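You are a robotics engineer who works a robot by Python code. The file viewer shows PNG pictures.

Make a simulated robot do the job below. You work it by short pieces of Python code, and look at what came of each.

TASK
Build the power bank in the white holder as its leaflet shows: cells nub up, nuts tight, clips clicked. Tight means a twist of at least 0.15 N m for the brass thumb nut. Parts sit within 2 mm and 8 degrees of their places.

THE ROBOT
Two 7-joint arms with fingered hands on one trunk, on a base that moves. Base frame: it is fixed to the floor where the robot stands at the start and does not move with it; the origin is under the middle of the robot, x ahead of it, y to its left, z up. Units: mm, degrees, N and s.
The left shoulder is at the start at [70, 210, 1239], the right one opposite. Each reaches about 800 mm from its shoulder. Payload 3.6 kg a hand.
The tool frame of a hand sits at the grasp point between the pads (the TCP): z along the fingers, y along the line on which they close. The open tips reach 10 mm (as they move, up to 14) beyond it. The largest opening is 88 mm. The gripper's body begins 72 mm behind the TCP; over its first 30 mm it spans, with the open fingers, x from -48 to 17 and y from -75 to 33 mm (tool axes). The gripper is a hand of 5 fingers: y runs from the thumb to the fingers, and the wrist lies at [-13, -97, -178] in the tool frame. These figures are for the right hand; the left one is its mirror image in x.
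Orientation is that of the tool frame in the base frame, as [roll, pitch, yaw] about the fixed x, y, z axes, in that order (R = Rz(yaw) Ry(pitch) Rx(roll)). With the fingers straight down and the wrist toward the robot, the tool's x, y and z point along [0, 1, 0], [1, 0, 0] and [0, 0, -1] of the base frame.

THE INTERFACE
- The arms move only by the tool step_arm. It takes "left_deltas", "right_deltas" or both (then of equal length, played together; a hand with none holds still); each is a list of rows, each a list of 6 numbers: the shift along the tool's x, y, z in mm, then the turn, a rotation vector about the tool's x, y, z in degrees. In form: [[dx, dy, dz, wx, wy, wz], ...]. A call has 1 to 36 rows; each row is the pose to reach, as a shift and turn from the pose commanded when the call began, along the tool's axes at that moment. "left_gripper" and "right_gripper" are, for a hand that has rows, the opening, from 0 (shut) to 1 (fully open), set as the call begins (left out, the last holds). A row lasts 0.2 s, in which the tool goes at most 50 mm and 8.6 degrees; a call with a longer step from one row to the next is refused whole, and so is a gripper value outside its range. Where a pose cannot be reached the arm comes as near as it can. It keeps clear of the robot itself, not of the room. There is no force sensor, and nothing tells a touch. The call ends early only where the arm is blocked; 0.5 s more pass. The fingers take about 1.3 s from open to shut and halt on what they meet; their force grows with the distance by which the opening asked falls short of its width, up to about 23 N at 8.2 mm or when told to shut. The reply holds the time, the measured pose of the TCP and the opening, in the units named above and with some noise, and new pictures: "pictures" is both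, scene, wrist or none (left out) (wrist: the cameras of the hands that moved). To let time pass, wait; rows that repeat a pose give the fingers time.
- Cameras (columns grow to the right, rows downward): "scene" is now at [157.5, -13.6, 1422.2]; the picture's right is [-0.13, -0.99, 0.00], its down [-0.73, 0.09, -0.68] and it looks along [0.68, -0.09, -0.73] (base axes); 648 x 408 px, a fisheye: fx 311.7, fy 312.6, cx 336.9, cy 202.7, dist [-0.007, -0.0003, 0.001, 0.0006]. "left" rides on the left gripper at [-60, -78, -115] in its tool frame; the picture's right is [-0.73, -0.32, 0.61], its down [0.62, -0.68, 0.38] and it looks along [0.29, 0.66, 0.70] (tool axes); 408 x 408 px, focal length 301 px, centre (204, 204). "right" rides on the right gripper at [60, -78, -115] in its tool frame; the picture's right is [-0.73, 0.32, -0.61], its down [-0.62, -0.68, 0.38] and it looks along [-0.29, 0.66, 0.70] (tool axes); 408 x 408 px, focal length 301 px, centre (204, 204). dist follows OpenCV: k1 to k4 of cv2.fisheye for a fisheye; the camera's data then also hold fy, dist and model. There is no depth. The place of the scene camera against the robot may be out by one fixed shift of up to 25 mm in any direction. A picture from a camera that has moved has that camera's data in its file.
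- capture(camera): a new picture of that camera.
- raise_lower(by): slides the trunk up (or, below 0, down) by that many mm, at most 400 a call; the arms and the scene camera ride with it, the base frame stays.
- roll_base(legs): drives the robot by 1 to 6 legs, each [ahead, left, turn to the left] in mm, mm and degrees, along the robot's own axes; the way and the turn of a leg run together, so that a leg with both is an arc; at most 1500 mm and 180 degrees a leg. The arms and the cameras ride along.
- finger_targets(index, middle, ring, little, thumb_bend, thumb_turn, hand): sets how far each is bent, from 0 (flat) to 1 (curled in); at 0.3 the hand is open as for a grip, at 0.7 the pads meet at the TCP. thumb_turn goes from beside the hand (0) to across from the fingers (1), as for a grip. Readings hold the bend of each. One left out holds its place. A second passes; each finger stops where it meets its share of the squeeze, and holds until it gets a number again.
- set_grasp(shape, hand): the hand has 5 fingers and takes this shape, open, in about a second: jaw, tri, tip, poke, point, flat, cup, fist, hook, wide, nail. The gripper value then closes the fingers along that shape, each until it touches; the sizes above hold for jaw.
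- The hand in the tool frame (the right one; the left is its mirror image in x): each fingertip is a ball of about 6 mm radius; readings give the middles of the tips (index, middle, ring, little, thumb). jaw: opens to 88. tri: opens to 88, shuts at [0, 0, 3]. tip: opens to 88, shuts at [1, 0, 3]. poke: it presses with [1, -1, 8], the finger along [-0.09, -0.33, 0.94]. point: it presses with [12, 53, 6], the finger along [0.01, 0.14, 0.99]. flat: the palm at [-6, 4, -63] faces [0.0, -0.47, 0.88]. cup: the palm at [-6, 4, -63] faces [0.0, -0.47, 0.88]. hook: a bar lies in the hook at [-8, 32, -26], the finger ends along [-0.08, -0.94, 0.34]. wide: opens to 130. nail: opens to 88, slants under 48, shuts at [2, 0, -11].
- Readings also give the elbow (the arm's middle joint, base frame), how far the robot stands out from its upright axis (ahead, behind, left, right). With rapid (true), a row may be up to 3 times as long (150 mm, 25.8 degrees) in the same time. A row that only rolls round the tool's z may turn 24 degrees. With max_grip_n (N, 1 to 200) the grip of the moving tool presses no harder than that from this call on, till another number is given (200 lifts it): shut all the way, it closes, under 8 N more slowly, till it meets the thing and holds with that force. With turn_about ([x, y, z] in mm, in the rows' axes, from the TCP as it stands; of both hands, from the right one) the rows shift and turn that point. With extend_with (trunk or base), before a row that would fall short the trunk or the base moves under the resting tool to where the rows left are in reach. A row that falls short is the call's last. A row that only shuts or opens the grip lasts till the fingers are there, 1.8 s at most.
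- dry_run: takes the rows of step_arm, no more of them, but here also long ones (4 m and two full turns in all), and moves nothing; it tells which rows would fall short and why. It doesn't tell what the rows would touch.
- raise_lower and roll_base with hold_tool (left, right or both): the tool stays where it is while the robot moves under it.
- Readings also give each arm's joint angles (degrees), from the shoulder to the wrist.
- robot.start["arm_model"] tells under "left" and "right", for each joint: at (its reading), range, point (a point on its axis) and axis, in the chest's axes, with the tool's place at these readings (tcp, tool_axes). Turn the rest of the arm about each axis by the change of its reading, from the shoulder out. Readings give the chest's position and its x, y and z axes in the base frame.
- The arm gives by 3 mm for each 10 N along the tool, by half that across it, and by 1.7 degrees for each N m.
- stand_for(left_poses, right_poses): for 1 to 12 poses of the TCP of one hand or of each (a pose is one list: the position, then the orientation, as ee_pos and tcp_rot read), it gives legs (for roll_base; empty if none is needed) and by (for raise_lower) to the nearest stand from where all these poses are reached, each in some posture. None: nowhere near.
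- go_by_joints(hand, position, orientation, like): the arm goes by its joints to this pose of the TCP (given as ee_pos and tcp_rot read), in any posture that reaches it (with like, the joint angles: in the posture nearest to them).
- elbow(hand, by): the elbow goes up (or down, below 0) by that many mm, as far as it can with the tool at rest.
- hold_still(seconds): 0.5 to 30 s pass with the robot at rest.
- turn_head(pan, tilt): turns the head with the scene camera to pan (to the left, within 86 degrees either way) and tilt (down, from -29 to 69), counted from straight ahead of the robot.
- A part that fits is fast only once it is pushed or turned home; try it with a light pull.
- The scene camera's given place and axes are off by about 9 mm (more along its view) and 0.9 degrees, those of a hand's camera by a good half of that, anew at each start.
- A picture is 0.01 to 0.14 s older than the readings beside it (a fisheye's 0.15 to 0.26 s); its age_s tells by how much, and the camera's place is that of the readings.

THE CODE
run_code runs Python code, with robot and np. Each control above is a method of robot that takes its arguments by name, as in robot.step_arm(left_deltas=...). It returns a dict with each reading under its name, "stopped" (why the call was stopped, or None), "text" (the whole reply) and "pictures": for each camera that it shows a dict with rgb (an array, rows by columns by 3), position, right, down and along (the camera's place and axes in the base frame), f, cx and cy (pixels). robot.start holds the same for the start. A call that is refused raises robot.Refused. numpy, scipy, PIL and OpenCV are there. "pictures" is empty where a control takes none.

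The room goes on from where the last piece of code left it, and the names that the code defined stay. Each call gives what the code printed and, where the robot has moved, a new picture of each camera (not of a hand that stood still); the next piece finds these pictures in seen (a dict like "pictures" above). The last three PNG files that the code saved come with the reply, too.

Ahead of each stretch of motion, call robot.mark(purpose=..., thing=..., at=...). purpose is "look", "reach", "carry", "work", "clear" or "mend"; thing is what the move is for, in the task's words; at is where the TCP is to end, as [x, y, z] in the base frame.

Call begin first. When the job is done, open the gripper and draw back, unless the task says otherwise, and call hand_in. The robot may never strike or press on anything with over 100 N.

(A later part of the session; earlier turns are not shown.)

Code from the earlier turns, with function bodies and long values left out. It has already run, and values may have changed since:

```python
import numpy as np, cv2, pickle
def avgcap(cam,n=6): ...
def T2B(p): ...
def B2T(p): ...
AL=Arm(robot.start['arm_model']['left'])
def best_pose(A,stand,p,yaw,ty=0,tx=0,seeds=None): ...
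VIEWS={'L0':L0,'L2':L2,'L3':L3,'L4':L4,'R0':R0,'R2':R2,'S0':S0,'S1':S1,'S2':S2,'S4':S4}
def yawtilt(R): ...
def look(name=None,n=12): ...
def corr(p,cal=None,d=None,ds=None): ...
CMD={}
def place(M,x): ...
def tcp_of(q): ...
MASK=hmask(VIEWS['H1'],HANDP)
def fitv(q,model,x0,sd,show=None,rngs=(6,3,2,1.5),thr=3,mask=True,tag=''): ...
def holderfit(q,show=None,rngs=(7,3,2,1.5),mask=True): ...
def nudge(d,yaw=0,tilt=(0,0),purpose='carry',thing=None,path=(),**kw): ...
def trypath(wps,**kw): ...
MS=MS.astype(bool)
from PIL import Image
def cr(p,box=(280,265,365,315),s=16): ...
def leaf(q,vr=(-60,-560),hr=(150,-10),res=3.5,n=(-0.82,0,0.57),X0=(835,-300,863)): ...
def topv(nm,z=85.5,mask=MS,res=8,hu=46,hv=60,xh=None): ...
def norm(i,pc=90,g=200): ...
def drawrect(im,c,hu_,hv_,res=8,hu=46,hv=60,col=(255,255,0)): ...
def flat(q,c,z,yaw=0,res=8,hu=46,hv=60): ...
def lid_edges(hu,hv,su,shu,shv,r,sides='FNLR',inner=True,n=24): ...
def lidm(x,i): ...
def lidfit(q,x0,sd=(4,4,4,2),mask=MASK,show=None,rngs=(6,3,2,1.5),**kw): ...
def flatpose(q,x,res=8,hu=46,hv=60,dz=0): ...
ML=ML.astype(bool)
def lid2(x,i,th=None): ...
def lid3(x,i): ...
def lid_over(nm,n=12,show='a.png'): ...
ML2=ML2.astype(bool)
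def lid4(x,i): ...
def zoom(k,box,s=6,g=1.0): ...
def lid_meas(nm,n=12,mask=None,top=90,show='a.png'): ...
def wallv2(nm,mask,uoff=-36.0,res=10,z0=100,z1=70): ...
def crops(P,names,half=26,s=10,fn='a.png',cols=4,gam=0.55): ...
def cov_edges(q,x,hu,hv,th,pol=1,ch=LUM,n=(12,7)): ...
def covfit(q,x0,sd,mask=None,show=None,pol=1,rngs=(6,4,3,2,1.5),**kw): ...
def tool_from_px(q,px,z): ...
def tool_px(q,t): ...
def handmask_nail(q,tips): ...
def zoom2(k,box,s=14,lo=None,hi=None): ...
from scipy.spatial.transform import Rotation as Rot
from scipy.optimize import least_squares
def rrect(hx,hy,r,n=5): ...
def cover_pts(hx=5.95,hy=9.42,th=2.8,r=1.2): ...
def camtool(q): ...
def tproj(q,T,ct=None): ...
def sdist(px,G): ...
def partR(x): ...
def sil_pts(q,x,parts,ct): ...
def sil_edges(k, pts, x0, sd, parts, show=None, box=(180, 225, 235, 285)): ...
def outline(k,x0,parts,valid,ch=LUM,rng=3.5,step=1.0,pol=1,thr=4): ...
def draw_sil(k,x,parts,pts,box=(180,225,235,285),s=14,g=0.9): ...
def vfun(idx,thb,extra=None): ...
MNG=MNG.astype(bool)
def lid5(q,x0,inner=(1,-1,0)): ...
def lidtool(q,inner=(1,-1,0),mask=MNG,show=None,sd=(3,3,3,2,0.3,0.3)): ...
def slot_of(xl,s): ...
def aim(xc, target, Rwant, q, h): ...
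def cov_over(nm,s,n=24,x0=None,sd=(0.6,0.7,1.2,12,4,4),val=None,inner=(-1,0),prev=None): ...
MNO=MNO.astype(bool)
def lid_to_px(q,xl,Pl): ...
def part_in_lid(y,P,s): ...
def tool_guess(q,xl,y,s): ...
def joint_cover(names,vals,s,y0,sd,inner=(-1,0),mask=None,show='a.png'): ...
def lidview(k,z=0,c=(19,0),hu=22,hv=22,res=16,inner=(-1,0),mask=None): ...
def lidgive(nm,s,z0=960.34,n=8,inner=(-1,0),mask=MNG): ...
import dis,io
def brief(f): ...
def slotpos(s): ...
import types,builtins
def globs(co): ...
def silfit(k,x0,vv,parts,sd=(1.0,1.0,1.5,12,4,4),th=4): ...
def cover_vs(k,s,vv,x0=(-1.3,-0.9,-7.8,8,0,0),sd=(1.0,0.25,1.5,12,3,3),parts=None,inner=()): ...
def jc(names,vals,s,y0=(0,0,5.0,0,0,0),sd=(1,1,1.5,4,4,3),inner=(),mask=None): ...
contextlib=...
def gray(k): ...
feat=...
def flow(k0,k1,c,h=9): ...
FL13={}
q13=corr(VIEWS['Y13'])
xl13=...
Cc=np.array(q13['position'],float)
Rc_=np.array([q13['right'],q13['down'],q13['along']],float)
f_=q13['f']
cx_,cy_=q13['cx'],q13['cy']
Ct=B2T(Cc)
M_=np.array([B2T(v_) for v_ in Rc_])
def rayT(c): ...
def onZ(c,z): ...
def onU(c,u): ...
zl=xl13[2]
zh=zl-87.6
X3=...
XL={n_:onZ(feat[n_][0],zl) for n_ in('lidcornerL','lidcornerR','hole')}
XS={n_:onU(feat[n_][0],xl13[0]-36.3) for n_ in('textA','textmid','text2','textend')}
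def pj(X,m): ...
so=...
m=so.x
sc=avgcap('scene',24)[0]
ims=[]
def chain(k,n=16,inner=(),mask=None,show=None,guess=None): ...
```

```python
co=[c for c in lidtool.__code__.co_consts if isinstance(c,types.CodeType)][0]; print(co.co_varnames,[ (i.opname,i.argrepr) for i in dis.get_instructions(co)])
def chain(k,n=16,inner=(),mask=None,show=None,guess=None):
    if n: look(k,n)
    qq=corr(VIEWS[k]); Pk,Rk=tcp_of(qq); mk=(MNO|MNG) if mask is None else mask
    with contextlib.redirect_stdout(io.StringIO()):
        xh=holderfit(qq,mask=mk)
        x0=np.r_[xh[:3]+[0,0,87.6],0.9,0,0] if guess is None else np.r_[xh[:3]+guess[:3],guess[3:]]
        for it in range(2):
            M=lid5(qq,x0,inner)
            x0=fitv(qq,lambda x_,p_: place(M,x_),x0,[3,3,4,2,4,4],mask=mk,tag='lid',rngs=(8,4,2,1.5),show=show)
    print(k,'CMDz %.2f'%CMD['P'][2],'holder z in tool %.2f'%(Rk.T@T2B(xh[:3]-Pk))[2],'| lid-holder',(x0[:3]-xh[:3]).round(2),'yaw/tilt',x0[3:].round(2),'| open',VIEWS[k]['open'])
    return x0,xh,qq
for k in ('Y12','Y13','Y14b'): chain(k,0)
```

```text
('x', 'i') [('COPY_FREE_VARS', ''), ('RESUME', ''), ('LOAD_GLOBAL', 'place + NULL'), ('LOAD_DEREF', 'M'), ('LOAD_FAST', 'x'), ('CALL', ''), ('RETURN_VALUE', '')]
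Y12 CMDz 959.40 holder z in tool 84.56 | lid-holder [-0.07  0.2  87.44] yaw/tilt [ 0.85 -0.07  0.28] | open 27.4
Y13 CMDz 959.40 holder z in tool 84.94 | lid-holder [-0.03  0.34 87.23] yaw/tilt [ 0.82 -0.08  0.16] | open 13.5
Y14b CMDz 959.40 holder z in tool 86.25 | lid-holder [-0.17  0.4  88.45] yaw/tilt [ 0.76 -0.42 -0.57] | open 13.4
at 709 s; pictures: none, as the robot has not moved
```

```python
r=nudge((0,0,4.0),purpose='mend',thing='white lid',v=1.5,hold=1)
xl,xh,q=chain('Y15',24,show='c.png',guess=np.array([0,0,91.0,0.9,0,0]))
Image.fromarray(np.hstack([zoom(k,(150,150,330,400),4,0.8) for k in ('Y14b','Y15')])).save('b.png')
sc=avgcap('scene',16)[0]; VIEWS['SCY15']=sc
def scv(ks,name='a.png',box=(265,225,375,325),s=7):
    Image.fromarray(np.hstack([np.array(Image.fromarray(np.clip(255*(VIEWS[k]['rgb'][box[1]:box[3],box[0]:box[2]]/255.)**0.75,0,255).astype(np.uint8)).resize(((box[2]-box[0])*s,(box[3]-box[1])*s),Image.BICUBIC)) for k in ks])).save(name)
scv(('SCY14','SCY15'))
```

```text
t=709.8 TCP [505.2, -292.8, 961.1] yaw/tilt [-89.17, -0.08, -0.39]  err [0.1, -0.3, -2.3] rot [-0.4, 0.08, -0.07] open 13.3 q [122, 39, -123, 129, 86, -31, 26] 
Y15 CMDz 963.40 holder z in tool 90.12 | lid-holder [-0.74  0.39 93.02] yaw/tilt [ 0.46 -0.35 -1.17] | open 13.3
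at 710 s; pictures: scene, left, c.png, b.png, a.png
```

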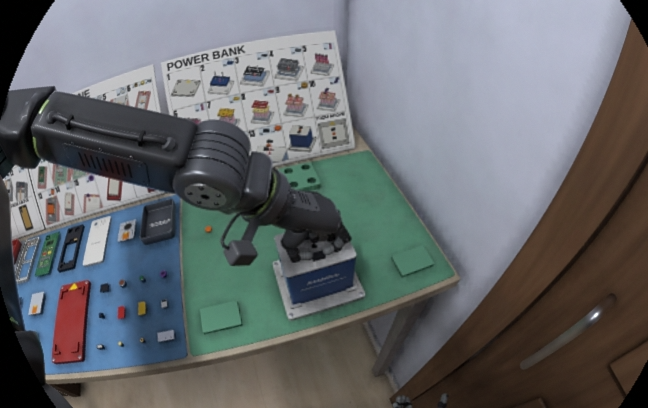

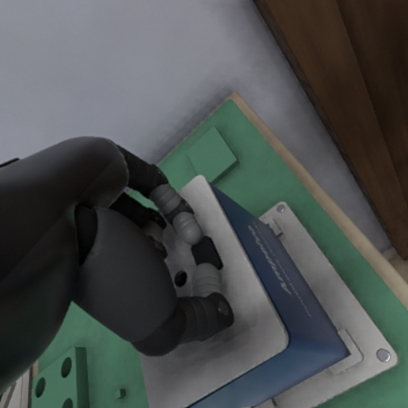

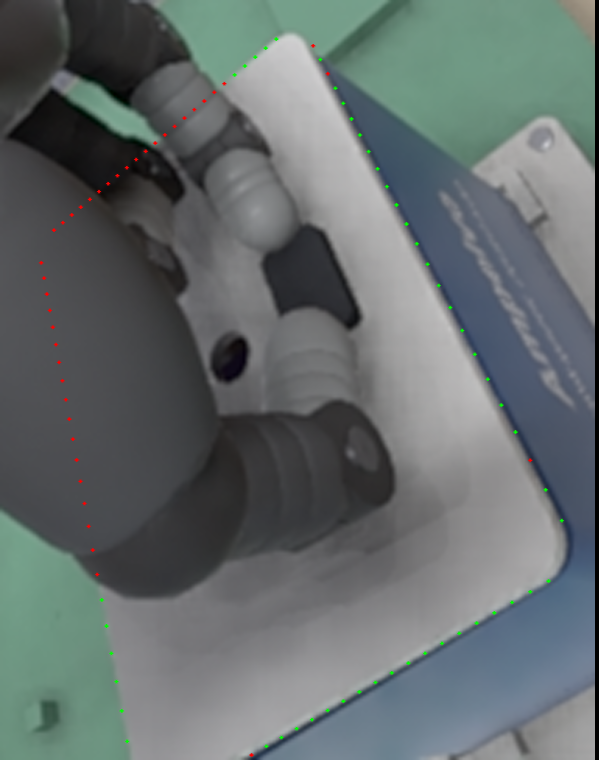

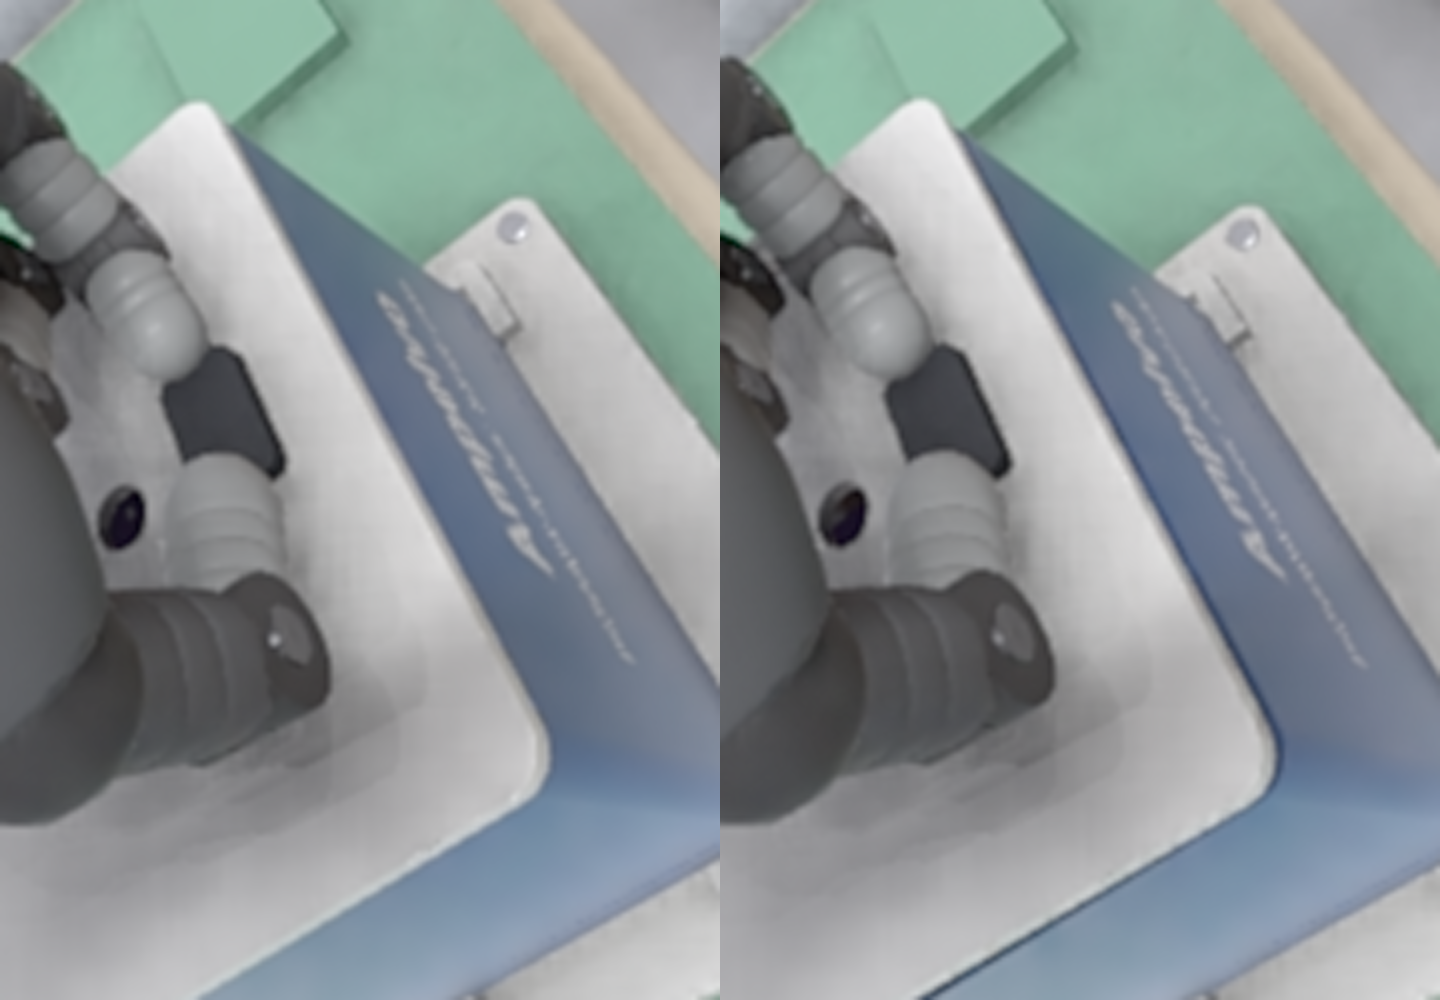

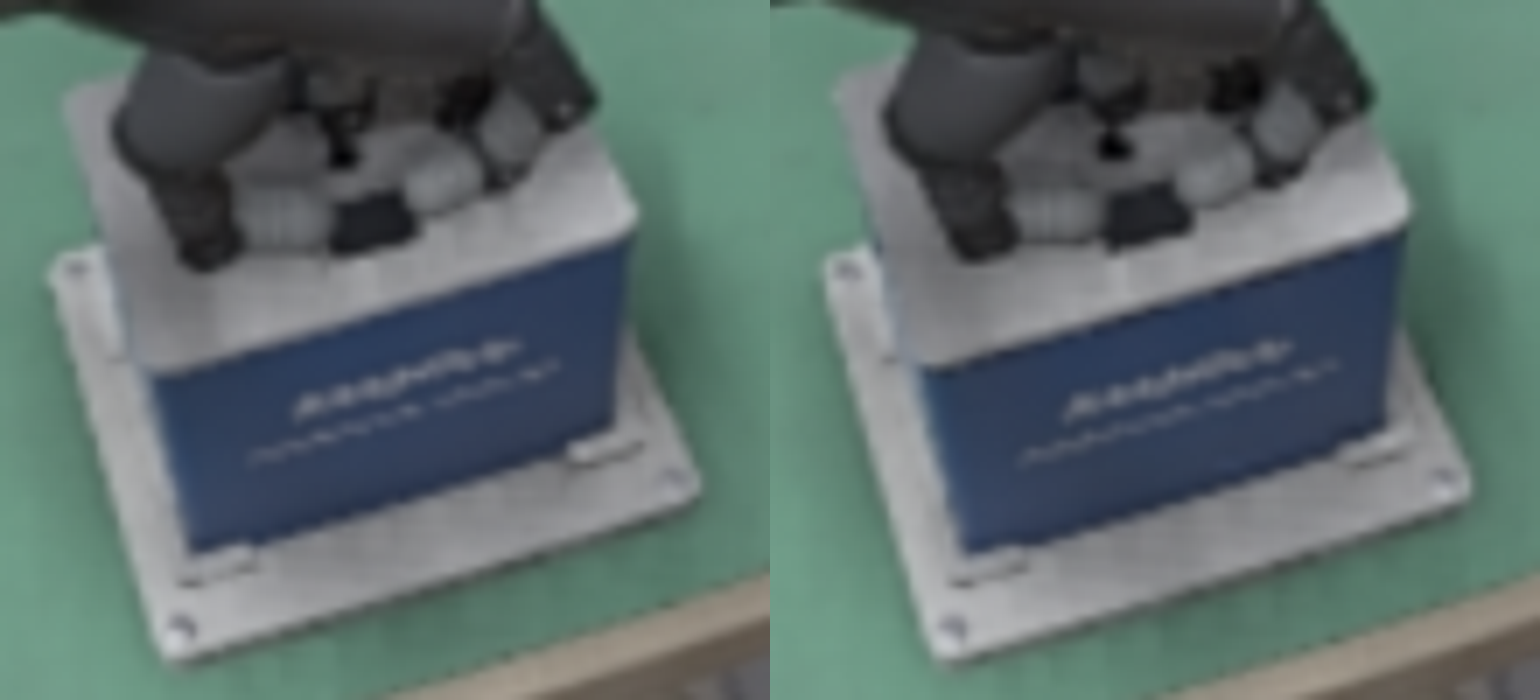

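```python
ks=list(VIEWS); i0=ks.index('W0') if 'W0' in ks else ks.index('W1')
for k in ks[i0-26:i0]:
    p_=VIEWS[k]
    if p_.get('cam')=='L' and 'tips' in p_:
        qq=corr(p_); Pk,Rk=tcp_of(qq); print(k,'t',p_['r'].get('time'),Pk.round(1),yawtilt(Rk).round(1),p_['open'])
    else: print(k)
Image.fromarray(np.hstack([zoom(k,(0,60,408,408),2,0.8) for k in ('W4','W5')])).save('a.png')
```

```text
U11 t 568.6 [ 530.8 -299.3 1002.3] [-0.1 -3.2 -0. ] 79.0
V0 t 571.4 [ 589.  -311.1 1001.9] [-0.1 -3.2  0. ] 84.9
V1 t 574.8 [ 781.6 -452.4  963.4] [ 0.4 -5.1  0.1] 84.9
V2 t 578.6 [ 782.3 -453.9  921.8] [ 0.3 -5.   0.1] 70.0
V3 t 580.1 [ 779.8 -450.6  951.3] [ 0.4 -5.2  0.1] 68.6
V4 t 584.1 [ 524.1 -283.6 1014.7] [-1.3 -4.3 -0. ] 68.6
V5 t 585.3 [ 522.1 -284.4 1005.2] [-1.2 -4.4  0. ] 68.6
V6 t 587.3 [ 522.8 -282.9  983.2] [-1.3 -4.3  0. ] 66.7
V7 t 587.3 [ 522.8 -282.9  983.2] [-1.3 -4.3  0. ] 66.7
V8 t 589.0 [ 523.4 -283.3  951.1] [-1.4 -4.2 -0.1] 67.1
SC8
V9 t 590.8 [ 523. -283.  940.] [-1.3 -4.1  0.2] 61.3
SC9
V10 t 591.8 [ 522.4 -282.9  935.9] [-0.9 -3.3 -1.5] 61.4
V11 t 601.5 [ 521.3 -293.   962.3] [ 0.1 -2.4 -0. ] 79.6
V12 t 602.9 [ 521.7 -295.2  965.6] [ 0.2 -2.4 -0.2] 62.8
V13 t 603.9 [ 519.1 -295.7  963.7] [ 0.1 -2.6 -0.4] 61.7
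V14 t 605.3 [ 520.3 -295.7  967.4] [ 0.1 -2.4 -0. ] 62.0
SC14
V15 t 606.7 [ 521.4 -293.6  976.4] [ 0.1 -2.1 -0.6] 38.8
V16 t 606.7 [ 521.3 -293.6  976.4] [ 0.1 -2.1 -0.6] 38.8
V17 t 610.6 [ 522.1 -295.5  951.4] [ 0.1 -2.6 -0.3] 79.4
V18 t 612.0 [ 522.1 -295.1  951.3] [ 0.1 -2.5 -0.3] 74.2
V19 t 613.5 [ 522.9 -295.   966.8] [ 0.1 -2.6 -0.3] 73.6
V20 t 615.2 [ 522.3 -295.6  948. ] [ 0.1 -1.9 -1.1] 73.2
V21 t 616.5 [ 522.5 -296.   949.5] [ 0.  -1.8 -0.9] 73.1
at 710 s; pictures: a.png
```

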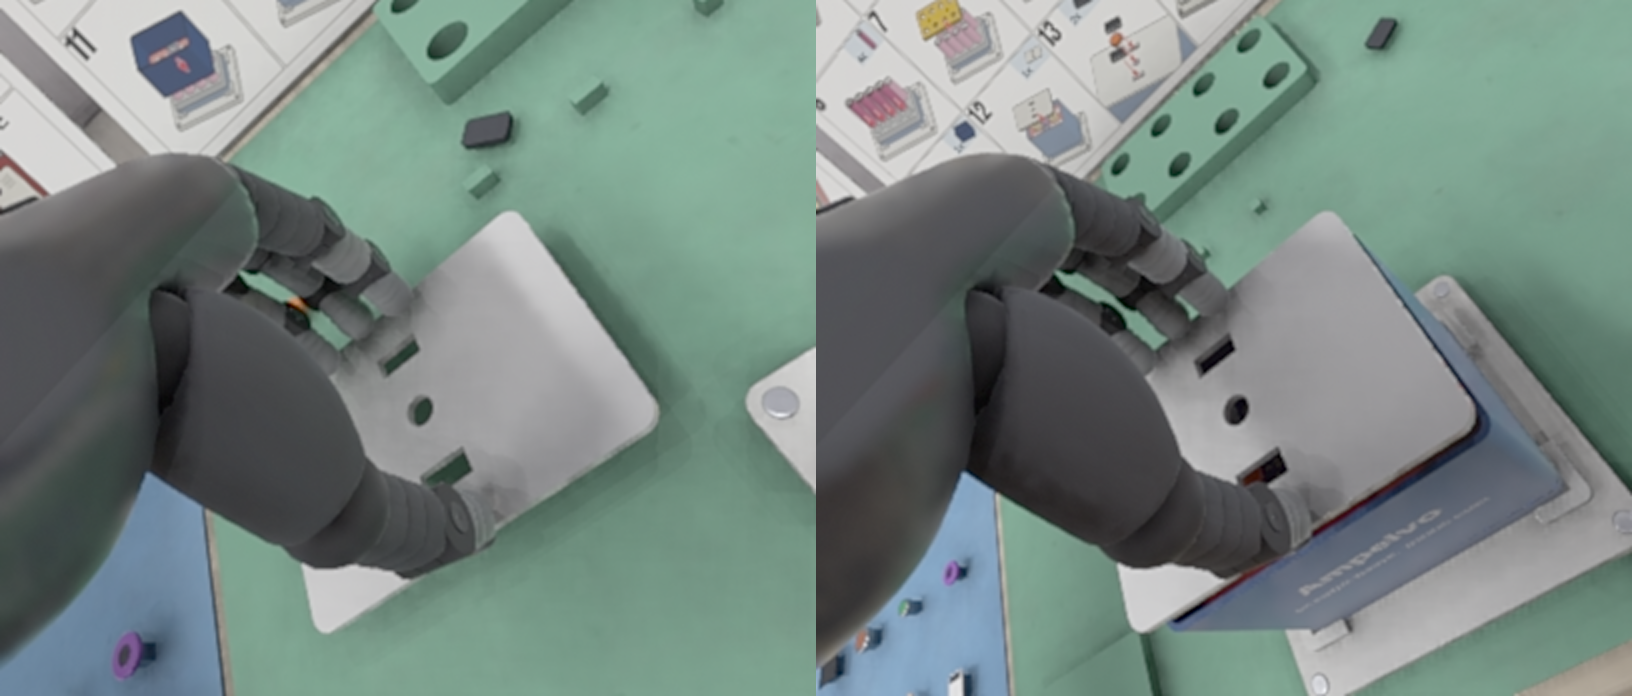

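```python
ks=list(VIEWS); i0=ks.index('U11')
for k in ks[i0-16:i0+1]:
    p_=VIEWS[k]
    if p_.get('cam')=='L' and 'tips' in p_:
        qq=corr(p_); Pk,Rk=tcp_of(qq)
        try:
            with contextlib.redirect_stdout(io.StringIO()): xh=holderfit(qq)
            hz=(Rk.T@T2B(xh[:3]-Pk)).round(2)
        except Exception as e: hz=None
        print(k,'t',p_['r'].get('time'),Pk.round(1),yawtilt(Rk).round(1),p_['open'],'holder in tool',hz)
    else: print(k)
for k in ('V11','V12','V13','V14','V15','V17','V18','V19','V20','V21','W9','W10','W11','W12','W13'):
    p_=VIEWS[k]; qq=corr(p_); Pk,Rk=tcp_of(qq)
    with contextlib.redirect_stdout(io.StringIO()): xh=holderfit(qq,mask=MS if k[0]=='V' else ML2)
    print(k,'t',p_['r'].get('time'),Pk.round(1),yawtilt(Rk).round(2),p_['open'],'hand above holder %.2f'%(Pk-xh[:3])[2])
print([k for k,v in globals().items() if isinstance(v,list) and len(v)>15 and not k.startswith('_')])
print(list(VIEWS['V21']['r'].keys()))
```

```text
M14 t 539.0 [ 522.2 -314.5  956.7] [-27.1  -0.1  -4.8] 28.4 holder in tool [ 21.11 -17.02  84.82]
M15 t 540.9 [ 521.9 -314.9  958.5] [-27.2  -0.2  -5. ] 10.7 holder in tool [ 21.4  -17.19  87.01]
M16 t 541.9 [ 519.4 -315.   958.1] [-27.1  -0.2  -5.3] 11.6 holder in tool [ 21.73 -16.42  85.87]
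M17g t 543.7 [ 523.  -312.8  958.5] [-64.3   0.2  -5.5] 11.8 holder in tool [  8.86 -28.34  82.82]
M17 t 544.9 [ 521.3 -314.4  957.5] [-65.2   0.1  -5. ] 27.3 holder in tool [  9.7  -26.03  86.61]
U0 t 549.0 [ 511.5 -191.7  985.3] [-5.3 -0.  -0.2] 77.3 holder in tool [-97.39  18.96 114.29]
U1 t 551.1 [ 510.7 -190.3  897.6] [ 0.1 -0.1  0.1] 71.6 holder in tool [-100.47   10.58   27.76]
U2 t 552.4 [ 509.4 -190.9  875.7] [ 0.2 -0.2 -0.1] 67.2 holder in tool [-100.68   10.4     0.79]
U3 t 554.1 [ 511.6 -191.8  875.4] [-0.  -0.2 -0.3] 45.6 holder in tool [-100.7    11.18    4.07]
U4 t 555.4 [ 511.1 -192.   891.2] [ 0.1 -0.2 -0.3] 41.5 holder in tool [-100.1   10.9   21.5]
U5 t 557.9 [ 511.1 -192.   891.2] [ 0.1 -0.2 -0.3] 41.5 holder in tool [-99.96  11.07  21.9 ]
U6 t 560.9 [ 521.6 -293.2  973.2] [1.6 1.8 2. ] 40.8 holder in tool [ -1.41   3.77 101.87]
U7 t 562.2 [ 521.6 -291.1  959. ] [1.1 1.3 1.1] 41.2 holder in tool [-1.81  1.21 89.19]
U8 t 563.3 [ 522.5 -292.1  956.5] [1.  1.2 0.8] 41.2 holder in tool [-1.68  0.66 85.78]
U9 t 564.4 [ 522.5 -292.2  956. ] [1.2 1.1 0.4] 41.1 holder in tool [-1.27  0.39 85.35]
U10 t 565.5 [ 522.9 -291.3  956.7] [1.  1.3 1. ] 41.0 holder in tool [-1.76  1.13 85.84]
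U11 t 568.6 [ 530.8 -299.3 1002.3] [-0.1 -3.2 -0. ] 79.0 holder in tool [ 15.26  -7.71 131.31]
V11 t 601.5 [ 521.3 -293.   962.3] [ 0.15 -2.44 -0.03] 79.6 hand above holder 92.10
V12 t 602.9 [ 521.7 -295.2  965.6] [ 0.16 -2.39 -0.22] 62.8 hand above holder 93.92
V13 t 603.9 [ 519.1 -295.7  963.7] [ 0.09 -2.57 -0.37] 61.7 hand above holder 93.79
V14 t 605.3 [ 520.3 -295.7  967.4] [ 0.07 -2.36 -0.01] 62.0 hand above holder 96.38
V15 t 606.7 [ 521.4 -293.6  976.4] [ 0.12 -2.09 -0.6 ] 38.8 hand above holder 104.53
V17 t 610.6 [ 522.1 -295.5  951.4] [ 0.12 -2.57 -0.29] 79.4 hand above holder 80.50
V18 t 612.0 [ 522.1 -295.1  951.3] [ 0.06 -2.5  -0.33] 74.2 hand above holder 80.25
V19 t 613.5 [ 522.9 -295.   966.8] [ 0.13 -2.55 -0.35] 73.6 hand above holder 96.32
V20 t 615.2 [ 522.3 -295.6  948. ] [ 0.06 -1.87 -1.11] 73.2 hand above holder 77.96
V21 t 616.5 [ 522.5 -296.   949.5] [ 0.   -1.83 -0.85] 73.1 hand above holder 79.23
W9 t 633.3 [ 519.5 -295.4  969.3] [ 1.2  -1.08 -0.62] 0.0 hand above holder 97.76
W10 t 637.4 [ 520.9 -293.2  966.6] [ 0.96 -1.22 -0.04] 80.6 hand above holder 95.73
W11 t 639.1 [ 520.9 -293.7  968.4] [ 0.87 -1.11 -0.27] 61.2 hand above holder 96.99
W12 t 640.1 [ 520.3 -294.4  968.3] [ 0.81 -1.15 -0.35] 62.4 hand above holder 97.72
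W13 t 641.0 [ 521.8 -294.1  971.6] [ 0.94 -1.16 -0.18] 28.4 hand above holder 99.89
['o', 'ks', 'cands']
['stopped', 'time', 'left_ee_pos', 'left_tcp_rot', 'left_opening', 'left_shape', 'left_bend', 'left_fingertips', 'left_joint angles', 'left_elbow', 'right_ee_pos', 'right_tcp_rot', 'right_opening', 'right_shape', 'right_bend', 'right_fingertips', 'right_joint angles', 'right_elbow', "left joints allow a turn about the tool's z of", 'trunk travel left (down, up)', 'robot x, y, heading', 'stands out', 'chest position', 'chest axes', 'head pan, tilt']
at 710 s; pictures: none, as the robot has not moved
```

```python
import linecache,re
keys=[k for k in linecache.cache if re.fullmatch(r'code\d+',k)]
Image.fromarray(np.vstack([np.hstack([zoom(k,(120,130,408,408),2,0.7) for k in ('U6','U10','U11')]),np.hstack([zoom(k,(120,130,408,408),2,0.7) for k in ('V0','V17','V21')])])).save('a.png')
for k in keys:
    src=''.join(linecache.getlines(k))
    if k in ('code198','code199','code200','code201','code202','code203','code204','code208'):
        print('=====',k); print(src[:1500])
```

```text
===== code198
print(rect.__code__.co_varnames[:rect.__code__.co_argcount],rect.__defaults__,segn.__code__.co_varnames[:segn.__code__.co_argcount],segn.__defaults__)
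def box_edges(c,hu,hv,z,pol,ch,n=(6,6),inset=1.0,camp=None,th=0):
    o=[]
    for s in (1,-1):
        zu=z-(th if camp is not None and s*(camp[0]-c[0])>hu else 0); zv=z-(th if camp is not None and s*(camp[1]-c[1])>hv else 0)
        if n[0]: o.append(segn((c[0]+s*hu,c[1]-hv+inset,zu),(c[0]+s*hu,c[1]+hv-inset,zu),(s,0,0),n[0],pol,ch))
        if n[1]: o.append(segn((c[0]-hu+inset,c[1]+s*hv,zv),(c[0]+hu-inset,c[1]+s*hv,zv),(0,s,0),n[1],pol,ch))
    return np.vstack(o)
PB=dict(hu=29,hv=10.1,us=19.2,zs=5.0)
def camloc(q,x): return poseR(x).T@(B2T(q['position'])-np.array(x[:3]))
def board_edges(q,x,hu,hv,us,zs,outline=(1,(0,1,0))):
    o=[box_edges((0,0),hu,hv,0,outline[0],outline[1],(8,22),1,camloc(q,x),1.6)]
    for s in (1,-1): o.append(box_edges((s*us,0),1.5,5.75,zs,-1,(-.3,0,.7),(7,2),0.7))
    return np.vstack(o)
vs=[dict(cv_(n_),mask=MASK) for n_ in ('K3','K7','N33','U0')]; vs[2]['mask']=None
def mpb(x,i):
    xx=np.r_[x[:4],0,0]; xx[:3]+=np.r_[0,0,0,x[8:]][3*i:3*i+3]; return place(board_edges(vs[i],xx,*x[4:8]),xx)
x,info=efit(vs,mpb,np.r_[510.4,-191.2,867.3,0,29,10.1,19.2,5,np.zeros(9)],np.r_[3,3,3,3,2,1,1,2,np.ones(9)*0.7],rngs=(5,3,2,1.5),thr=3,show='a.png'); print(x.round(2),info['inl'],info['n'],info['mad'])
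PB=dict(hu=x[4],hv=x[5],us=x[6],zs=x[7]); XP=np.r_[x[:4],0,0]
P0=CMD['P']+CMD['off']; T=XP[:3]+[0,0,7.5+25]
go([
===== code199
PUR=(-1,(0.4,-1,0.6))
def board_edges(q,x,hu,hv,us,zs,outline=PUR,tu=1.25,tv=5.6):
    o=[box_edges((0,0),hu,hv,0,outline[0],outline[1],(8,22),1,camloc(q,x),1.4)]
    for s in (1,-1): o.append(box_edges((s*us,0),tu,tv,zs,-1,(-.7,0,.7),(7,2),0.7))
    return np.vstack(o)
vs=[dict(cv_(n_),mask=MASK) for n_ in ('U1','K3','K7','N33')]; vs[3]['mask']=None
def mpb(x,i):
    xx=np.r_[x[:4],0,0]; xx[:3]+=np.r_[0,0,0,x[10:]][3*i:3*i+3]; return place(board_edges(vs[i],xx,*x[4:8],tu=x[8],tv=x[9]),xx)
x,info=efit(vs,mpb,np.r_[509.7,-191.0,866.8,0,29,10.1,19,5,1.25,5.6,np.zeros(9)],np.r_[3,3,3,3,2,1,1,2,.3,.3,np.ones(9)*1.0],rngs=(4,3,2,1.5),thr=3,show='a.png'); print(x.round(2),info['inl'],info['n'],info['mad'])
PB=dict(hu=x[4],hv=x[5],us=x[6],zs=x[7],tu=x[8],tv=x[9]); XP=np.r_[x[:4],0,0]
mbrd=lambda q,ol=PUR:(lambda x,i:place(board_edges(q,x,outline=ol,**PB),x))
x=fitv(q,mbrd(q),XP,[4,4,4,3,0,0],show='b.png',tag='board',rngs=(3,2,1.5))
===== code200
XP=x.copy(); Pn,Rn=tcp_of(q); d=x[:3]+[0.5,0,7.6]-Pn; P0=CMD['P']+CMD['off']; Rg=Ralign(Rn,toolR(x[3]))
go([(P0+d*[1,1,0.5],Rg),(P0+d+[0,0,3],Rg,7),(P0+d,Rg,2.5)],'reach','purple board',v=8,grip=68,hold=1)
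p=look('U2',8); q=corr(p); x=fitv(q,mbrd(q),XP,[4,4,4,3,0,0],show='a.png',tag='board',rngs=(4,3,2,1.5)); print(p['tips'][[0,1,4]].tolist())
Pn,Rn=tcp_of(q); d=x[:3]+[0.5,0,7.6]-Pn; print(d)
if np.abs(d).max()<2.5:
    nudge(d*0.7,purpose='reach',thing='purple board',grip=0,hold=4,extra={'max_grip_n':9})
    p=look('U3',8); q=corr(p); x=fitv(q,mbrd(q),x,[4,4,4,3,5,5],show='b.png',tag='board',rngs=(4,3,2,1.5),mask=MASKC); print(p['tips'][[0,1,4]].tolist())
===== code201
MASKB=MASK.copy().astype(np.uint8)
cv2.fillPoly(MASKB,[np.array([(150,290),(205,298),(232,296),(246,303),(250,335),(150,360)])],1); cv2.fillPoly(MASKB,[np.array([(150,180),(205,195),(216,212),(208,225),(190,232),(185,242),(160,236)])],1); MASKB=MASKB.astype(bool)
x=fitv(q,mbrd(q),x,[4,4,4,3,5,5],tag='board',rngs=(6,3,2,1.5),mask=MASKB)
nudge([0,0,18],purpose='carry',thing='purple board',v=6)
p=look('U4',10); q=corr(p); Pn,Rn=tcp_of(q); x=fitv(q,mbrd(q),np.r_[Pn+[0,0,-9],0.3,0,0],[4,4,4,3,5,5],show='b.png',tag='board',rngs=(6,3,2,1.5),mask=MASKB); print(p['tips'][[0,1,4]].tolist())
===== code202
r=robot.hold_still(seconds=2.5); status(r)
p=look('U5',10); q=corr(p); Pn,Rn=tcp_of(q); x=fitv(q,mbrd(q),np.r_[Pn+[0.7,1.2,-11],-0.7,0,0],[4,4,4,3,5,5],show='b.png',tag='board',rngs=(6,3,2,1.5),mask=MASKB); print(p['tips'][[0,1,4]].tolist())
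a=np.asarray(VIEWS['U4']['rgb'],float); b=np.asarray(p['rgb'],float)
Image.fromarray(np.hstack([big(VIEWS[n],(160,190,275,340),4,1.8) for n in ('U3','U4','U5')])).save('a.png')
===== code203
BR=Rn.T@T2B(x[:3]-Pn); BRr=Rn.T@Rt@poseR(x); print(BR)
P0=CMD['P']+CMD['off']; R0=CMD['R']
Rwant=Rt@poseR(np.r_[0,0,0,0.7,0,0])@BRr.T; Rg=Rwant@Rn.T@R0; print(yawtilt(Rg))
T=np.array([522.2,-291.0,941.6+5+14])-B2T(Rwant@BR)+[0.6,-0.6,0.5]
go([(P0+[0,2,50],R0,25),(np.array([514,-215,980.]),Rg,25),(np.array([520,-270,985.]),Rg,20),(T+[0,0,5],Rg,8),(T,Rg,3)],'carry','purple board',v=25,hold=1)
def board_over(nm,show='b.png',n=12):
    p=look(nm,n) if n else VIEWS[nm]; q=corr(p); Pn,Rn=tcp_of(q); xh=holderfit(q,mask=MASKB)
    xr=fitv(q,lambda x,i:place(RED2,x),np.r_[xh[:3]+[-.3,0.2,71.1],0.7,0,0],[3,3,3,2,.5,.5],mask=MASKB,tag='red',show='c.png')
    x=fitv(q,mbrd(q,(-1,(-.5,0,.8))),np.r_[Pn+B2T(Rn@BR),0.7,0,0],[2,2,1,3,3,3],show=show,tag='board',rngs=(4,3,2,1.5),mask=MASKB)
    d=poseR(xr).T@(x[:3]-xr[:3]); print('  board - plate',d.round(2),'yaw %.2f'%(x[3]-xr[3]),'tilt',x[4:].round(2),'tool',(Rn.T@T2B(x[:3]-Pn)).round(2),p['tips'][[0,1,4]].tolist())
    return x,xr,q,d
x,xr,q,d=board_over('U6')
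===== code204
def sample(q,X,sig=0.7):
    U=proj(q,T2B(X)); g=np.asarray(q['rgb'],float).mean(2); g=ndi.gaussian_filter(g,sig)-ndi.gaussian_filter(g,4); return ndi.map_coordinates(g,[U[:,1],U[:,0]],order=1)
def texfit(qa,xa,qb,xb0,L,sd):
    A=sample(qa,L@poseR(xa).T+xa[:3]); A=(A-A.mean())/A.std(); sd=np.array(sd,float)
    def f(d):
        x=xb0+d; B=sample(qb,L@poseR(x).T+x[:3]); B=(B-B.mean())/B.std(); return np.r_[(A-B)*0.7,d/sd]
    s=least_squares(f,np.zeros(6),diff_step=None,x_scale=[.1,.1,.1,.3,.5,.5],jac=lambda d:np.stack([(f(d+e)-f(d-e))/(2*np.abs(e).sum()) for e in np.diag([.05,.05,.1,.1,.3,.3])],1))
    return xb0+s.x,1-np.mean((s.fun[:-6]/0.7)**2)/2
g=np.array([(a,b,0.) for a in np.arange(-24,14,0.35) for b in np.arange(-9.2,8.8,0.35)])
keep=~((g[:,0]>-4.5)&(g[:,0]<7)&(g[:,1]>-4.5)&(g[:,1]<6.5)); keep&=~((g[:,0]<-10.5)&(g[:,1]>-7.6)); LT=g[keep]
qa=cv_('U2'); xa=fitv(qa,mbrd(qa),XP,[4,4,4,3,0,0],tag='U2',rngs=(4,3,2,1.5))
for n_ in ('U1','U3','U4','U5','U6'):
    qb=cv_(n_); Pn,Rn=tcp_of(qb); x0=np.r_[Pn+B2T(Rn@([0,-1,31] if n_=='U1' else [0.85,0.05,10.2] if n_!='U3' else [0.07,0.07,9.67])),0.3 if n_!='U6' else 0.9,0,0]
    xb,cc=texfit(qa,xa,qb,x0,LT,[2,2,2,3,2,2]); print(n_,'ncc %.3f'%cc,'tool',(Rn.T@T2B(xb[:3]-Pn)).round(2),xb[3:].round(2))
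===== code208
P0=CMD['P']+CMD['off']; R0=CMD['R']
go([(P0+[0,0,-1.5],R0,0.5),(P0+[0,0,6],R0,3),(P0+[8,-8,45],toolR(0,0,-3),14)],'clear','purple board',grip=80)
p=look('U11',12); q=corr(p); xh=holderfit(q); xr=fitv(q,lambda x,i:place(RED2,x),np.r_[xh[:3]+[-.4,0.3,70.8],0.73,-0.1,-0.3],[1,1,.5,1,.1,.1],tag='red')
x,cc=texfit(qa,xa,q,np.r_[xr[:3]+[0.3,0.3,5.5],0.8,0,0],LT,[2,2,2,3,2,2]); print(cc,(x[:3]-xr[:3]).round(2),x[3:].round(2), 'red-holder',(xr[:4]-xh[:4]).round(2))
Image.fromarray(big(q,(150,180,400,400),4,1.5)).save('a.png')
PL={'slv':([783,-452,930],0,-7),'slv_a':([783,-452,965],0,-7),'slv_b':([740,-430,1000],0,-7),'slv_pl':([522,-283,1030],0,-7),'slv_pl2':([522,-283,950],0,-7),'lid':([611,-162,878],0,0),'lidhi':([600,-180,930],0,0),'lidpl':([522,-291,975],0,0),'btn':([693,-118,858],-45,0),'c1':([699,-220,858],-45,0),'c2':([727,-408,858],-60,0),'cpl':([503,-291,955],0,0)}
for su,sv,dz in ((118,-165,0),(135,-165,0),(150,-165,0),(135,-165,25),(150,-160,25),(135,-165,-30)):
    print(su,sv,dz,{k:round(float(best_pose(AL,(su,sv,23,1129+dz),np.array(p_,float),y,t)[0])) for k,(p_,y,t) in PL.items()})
at 710 s; pictures: a.png
```

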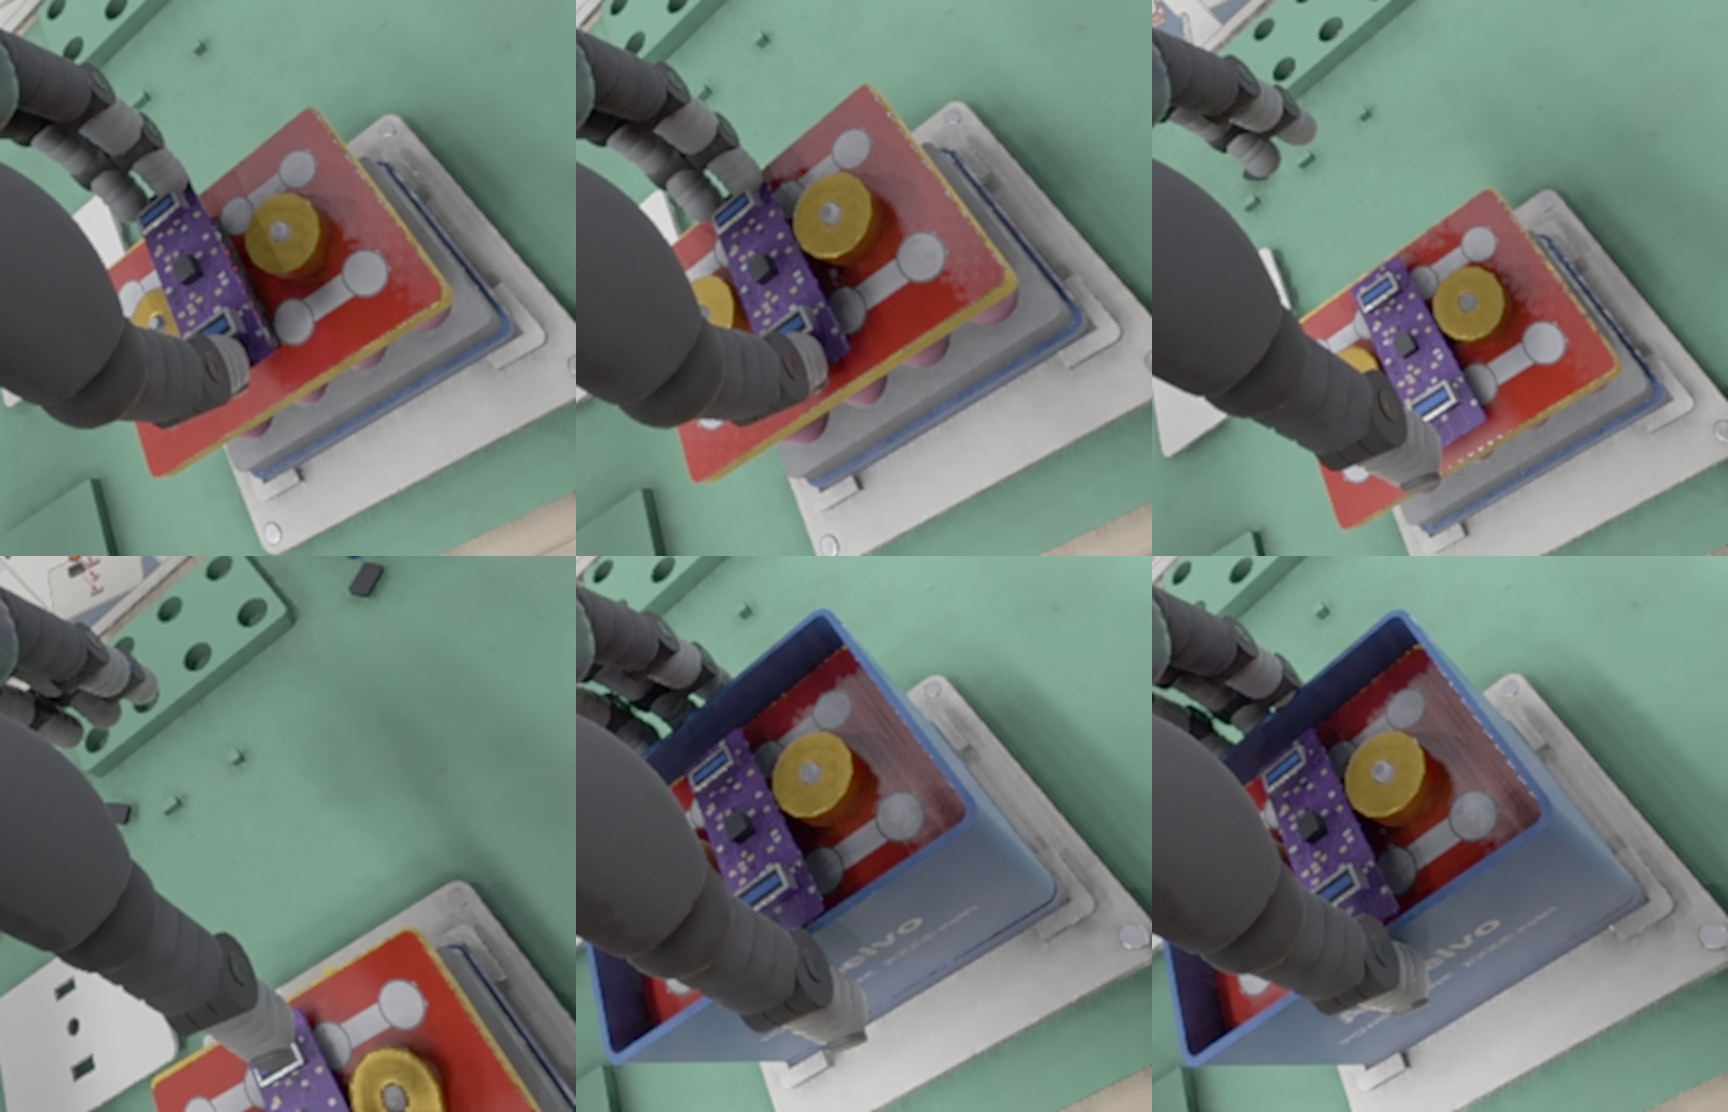

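```python
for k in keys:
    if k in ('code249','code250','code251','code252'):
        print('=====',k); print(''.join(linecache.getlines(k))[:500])
for pp_ in ([591,-166,866],[591,-166,900],[560,-200,975]):
    print(pp_,best_pose(AL,(128,-164,23,1129),np.array(pp_,float),-89,0)[0])
r=nudge((0,0,11.0),purpose='mend',thing='white lid',v=3,hold=1)
xl,xh,q=chain('Y16',24,show='c.png',guess=np.array([-0.7,0.4,103.5,0.5,0,-1]))
for k in ('Y13','Y14b','Y15','Y16'):
    print(k,[flow('Y14b',k,c_,h_)[0].round(2).tolist() for c_,h_ in (((208,243),6),((181,278),7),((194,237),6),((205,264),6))])
Image.fromarray(np.hstack([zoom(k,(165,210,245,310),6,0.8) for k in ('Y14b','Y15','Y16')])).save('b.png')
```

```text
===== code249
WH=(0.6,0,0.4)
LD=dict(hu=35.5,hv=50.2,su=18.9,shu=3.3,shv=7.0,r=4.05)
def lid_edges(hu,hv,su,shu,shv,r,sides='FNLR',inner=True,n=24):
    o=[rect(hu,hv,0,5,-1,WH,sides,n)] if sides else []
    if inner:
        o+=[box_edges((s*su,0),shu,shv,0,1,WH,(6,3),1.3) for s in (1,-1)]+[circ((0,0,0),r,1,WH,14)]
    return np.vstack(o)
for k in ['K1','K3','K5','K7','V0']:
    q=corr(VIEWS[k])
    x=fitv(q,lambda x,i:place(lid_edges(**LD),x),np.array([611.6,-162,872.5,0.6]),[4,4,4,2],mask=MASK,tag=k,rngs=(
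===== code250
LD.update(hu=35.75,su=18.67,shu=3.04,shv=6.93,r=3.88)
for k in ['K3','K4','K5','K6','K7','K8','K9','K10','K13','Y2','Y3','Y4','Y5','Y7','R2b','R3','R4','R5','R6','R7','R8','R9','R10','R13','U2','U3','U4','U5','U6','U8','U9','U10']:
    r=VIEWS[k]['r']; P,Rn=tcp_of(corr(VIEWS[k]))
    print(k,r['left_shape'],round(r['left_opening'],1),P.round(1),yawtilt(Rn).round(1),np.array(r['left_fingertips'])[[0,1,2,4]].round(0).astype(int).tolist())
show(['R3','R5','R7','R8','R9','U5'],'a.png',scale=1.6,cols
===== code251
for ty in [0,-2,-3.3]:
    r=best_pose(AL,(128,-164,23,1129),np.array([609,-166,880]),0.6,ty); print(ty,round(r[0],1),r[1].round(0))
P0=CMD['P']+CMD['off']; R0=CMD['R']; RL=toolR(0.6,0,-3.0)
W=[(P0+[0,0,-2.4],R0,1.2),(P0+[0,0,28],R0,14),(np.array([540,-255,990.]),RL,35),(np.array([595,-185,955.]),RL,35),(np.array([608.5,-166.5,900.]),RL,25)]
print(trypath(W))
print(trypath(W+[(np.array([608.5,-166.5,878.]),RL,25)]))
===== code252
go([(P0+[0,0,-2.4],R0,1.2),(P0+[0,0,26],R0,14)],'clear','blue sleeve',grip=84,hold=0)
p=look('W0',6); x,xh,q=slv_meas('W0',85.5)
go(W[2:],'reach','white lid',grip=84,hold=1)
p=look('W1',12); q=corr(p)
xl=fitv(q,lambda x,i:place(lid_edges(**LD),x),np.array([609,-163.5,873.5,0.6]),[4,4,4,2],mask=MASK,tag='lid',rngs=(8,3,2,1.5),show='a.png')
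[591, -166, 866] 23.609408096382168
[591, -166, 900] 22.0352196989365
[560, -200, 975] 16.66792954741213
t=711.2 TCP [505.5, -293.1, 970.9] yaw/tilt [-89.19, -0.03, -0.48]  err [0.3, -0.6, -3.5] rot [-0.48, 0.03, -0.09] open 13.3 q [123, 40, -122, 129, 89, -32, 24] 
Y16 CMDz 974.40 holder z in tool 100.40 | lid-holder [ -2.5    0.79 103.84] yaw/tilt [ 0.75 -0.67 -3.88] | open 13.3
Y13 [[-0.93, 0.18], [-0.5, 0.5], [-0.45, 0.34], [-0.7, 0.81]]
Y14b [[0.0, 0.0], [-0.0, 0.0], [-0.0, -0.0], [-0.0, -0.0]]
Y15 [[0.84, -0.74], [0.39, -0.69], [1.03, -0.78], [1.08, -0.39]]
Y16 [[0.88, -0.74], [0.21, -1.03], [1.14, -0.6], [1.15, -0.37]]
at 711 s; pictures: scene, left, c.png, b.png
```

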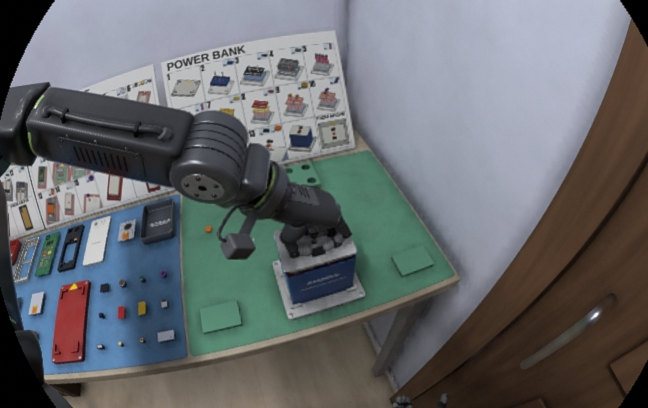

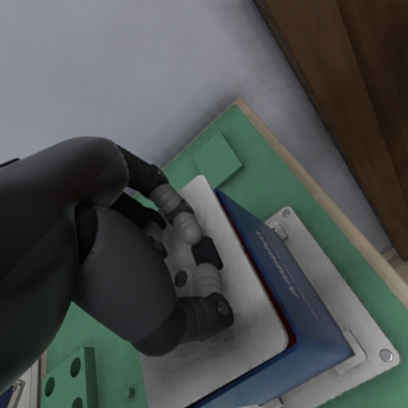

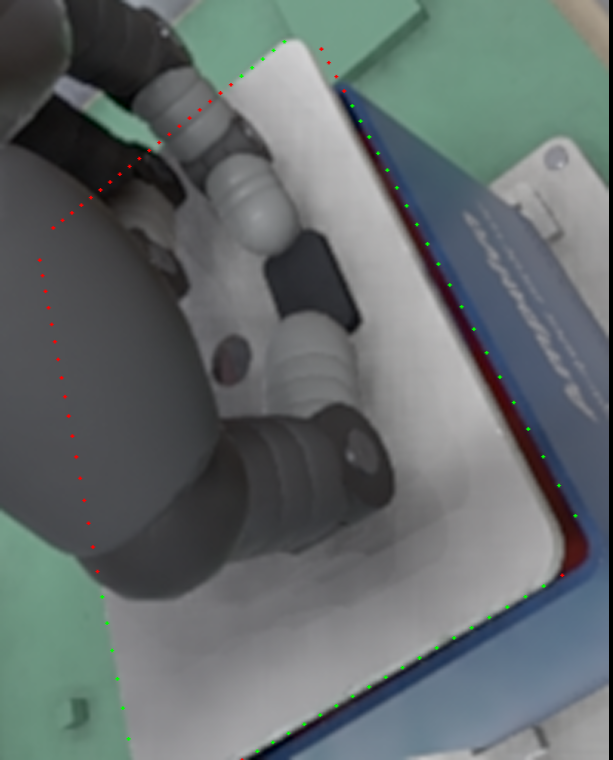

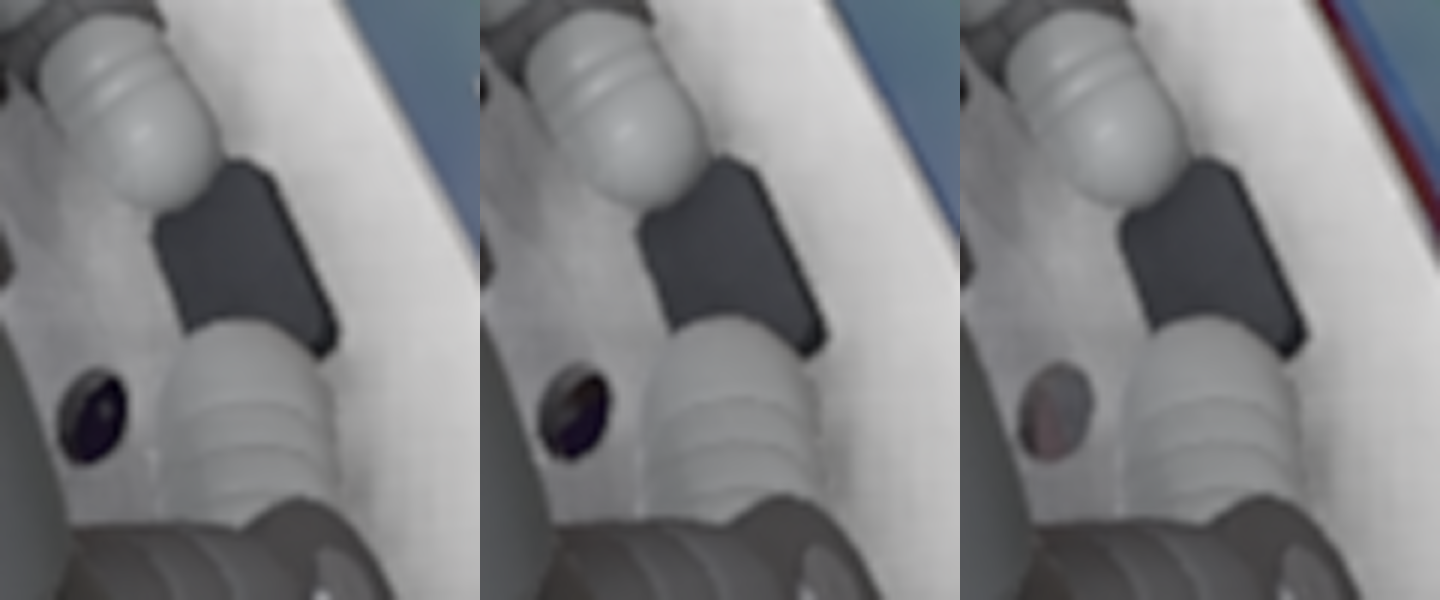

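```python
for k in ('W1','W2','W3'):
    qq=corr(VIEWS[k]); Pk,Rk=tcp_of(qq)
    M=lid5(qq,np.array([609,-163.5,872.,0.6,0,0]),(1,-1,0))
    xw=fitv(qq,lambda x_,i: place(M,x_),np.array([609,-163.5,872.,0.6,0,0]),[4,4,4,2,.3,.3],mask=MASK if k!='W3' else ML,tag=k,rngs=(8,4,2,1.5))
    try:
        xh=holderfit(qq); print('   lid-holder',(xw[:3]-xh[:3]).round(2))
    except Exception as e: print(e)
P0=CMD['P']+CMD['off']; R_=CMD['R']
wps=[(P0+[8,14,6],R_,12),(np.array([560,-205,980.]),R_,25),(np.array([586,-170,955.]),R_,25),(np.array([591,-165,900.]),R_,25),(np.array([591,-165,880.]),R_,10)]
print(trypath(wps))
Image.fromarray(np.hstack([zoom(k,(0,60,408,408),2,0.8) for k in ('W1','W2')])).save('a.png')
```

```text
W1 pose [612.47, -161.85, 869.82, 0.65, 0.02, 0.38] n 93/99 mad 0.14 sd [0.09, 0.04, 0.15] | rel TCP [2.09, 4.21, -28.76] hand yaw [0.45, -3.21, 0.03]
holder pose [523.04, -291.59, 868.96, 0.54] n 20/21 mad 0.18 sd [0.45, 0.3, 1.13] | rel TCP [-87.34, -125.53, -29.62] hand yaw [0.45, -3.21, 0.03]
   lid-holder [ 89.43 129.74   0.86]
W2 pose [611.31, -161.94, 870.59, 0.67, -0.01, 0.24] n 79/84 mad 0.16 sd [0.09, 0.04, 0.12] | rel TCP [0.56, 4.31, -10.41] hand yaw [0.56, -3.16, -0.02]
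holder pose [522.81, -292.32, 868.73, 1.0] n 20/21 mad 0.17 sd [0.42, 0.3, 0.84] | rel TCP [-87.94, -126.08, -12.26] hand yaw [0.56, -3.16, -0.02]
   lid-holder [ 88.5  130.38   1.85]
W3 pose [609.41, -162.15, 870.03, 0.78, -0.02, 0.35] n 87/92 mad 0.14 sd [0.07, 0.03, 0.11] | rel TCP [0.51, 3.19, -9.24] hand yaw [0.36, -3.2, 0.04]
holder pose [522.89, -292.15, 868.18, 0.81] n 21/22 mad 0.24 sd [0.4, 0.26, 0.93] | rel TCP [-86.01, -126.81, -11.09] hand yaw [0.36, -3.2, 0.04]
   lid-holder [ 86.53 130.     1.86]
(13, 'every row is in reach\nleft fingertips at the last pose, as now bent (base frame): [[616.0, 14.0, 889.0], [620.0, 30.0, 928.0], [633.0, 38.0, 934.0], [642.0, 41.0, 938.0], [608.0, 40.0, 891.0]]')
at 711 s; pictures: scene, a.png
```

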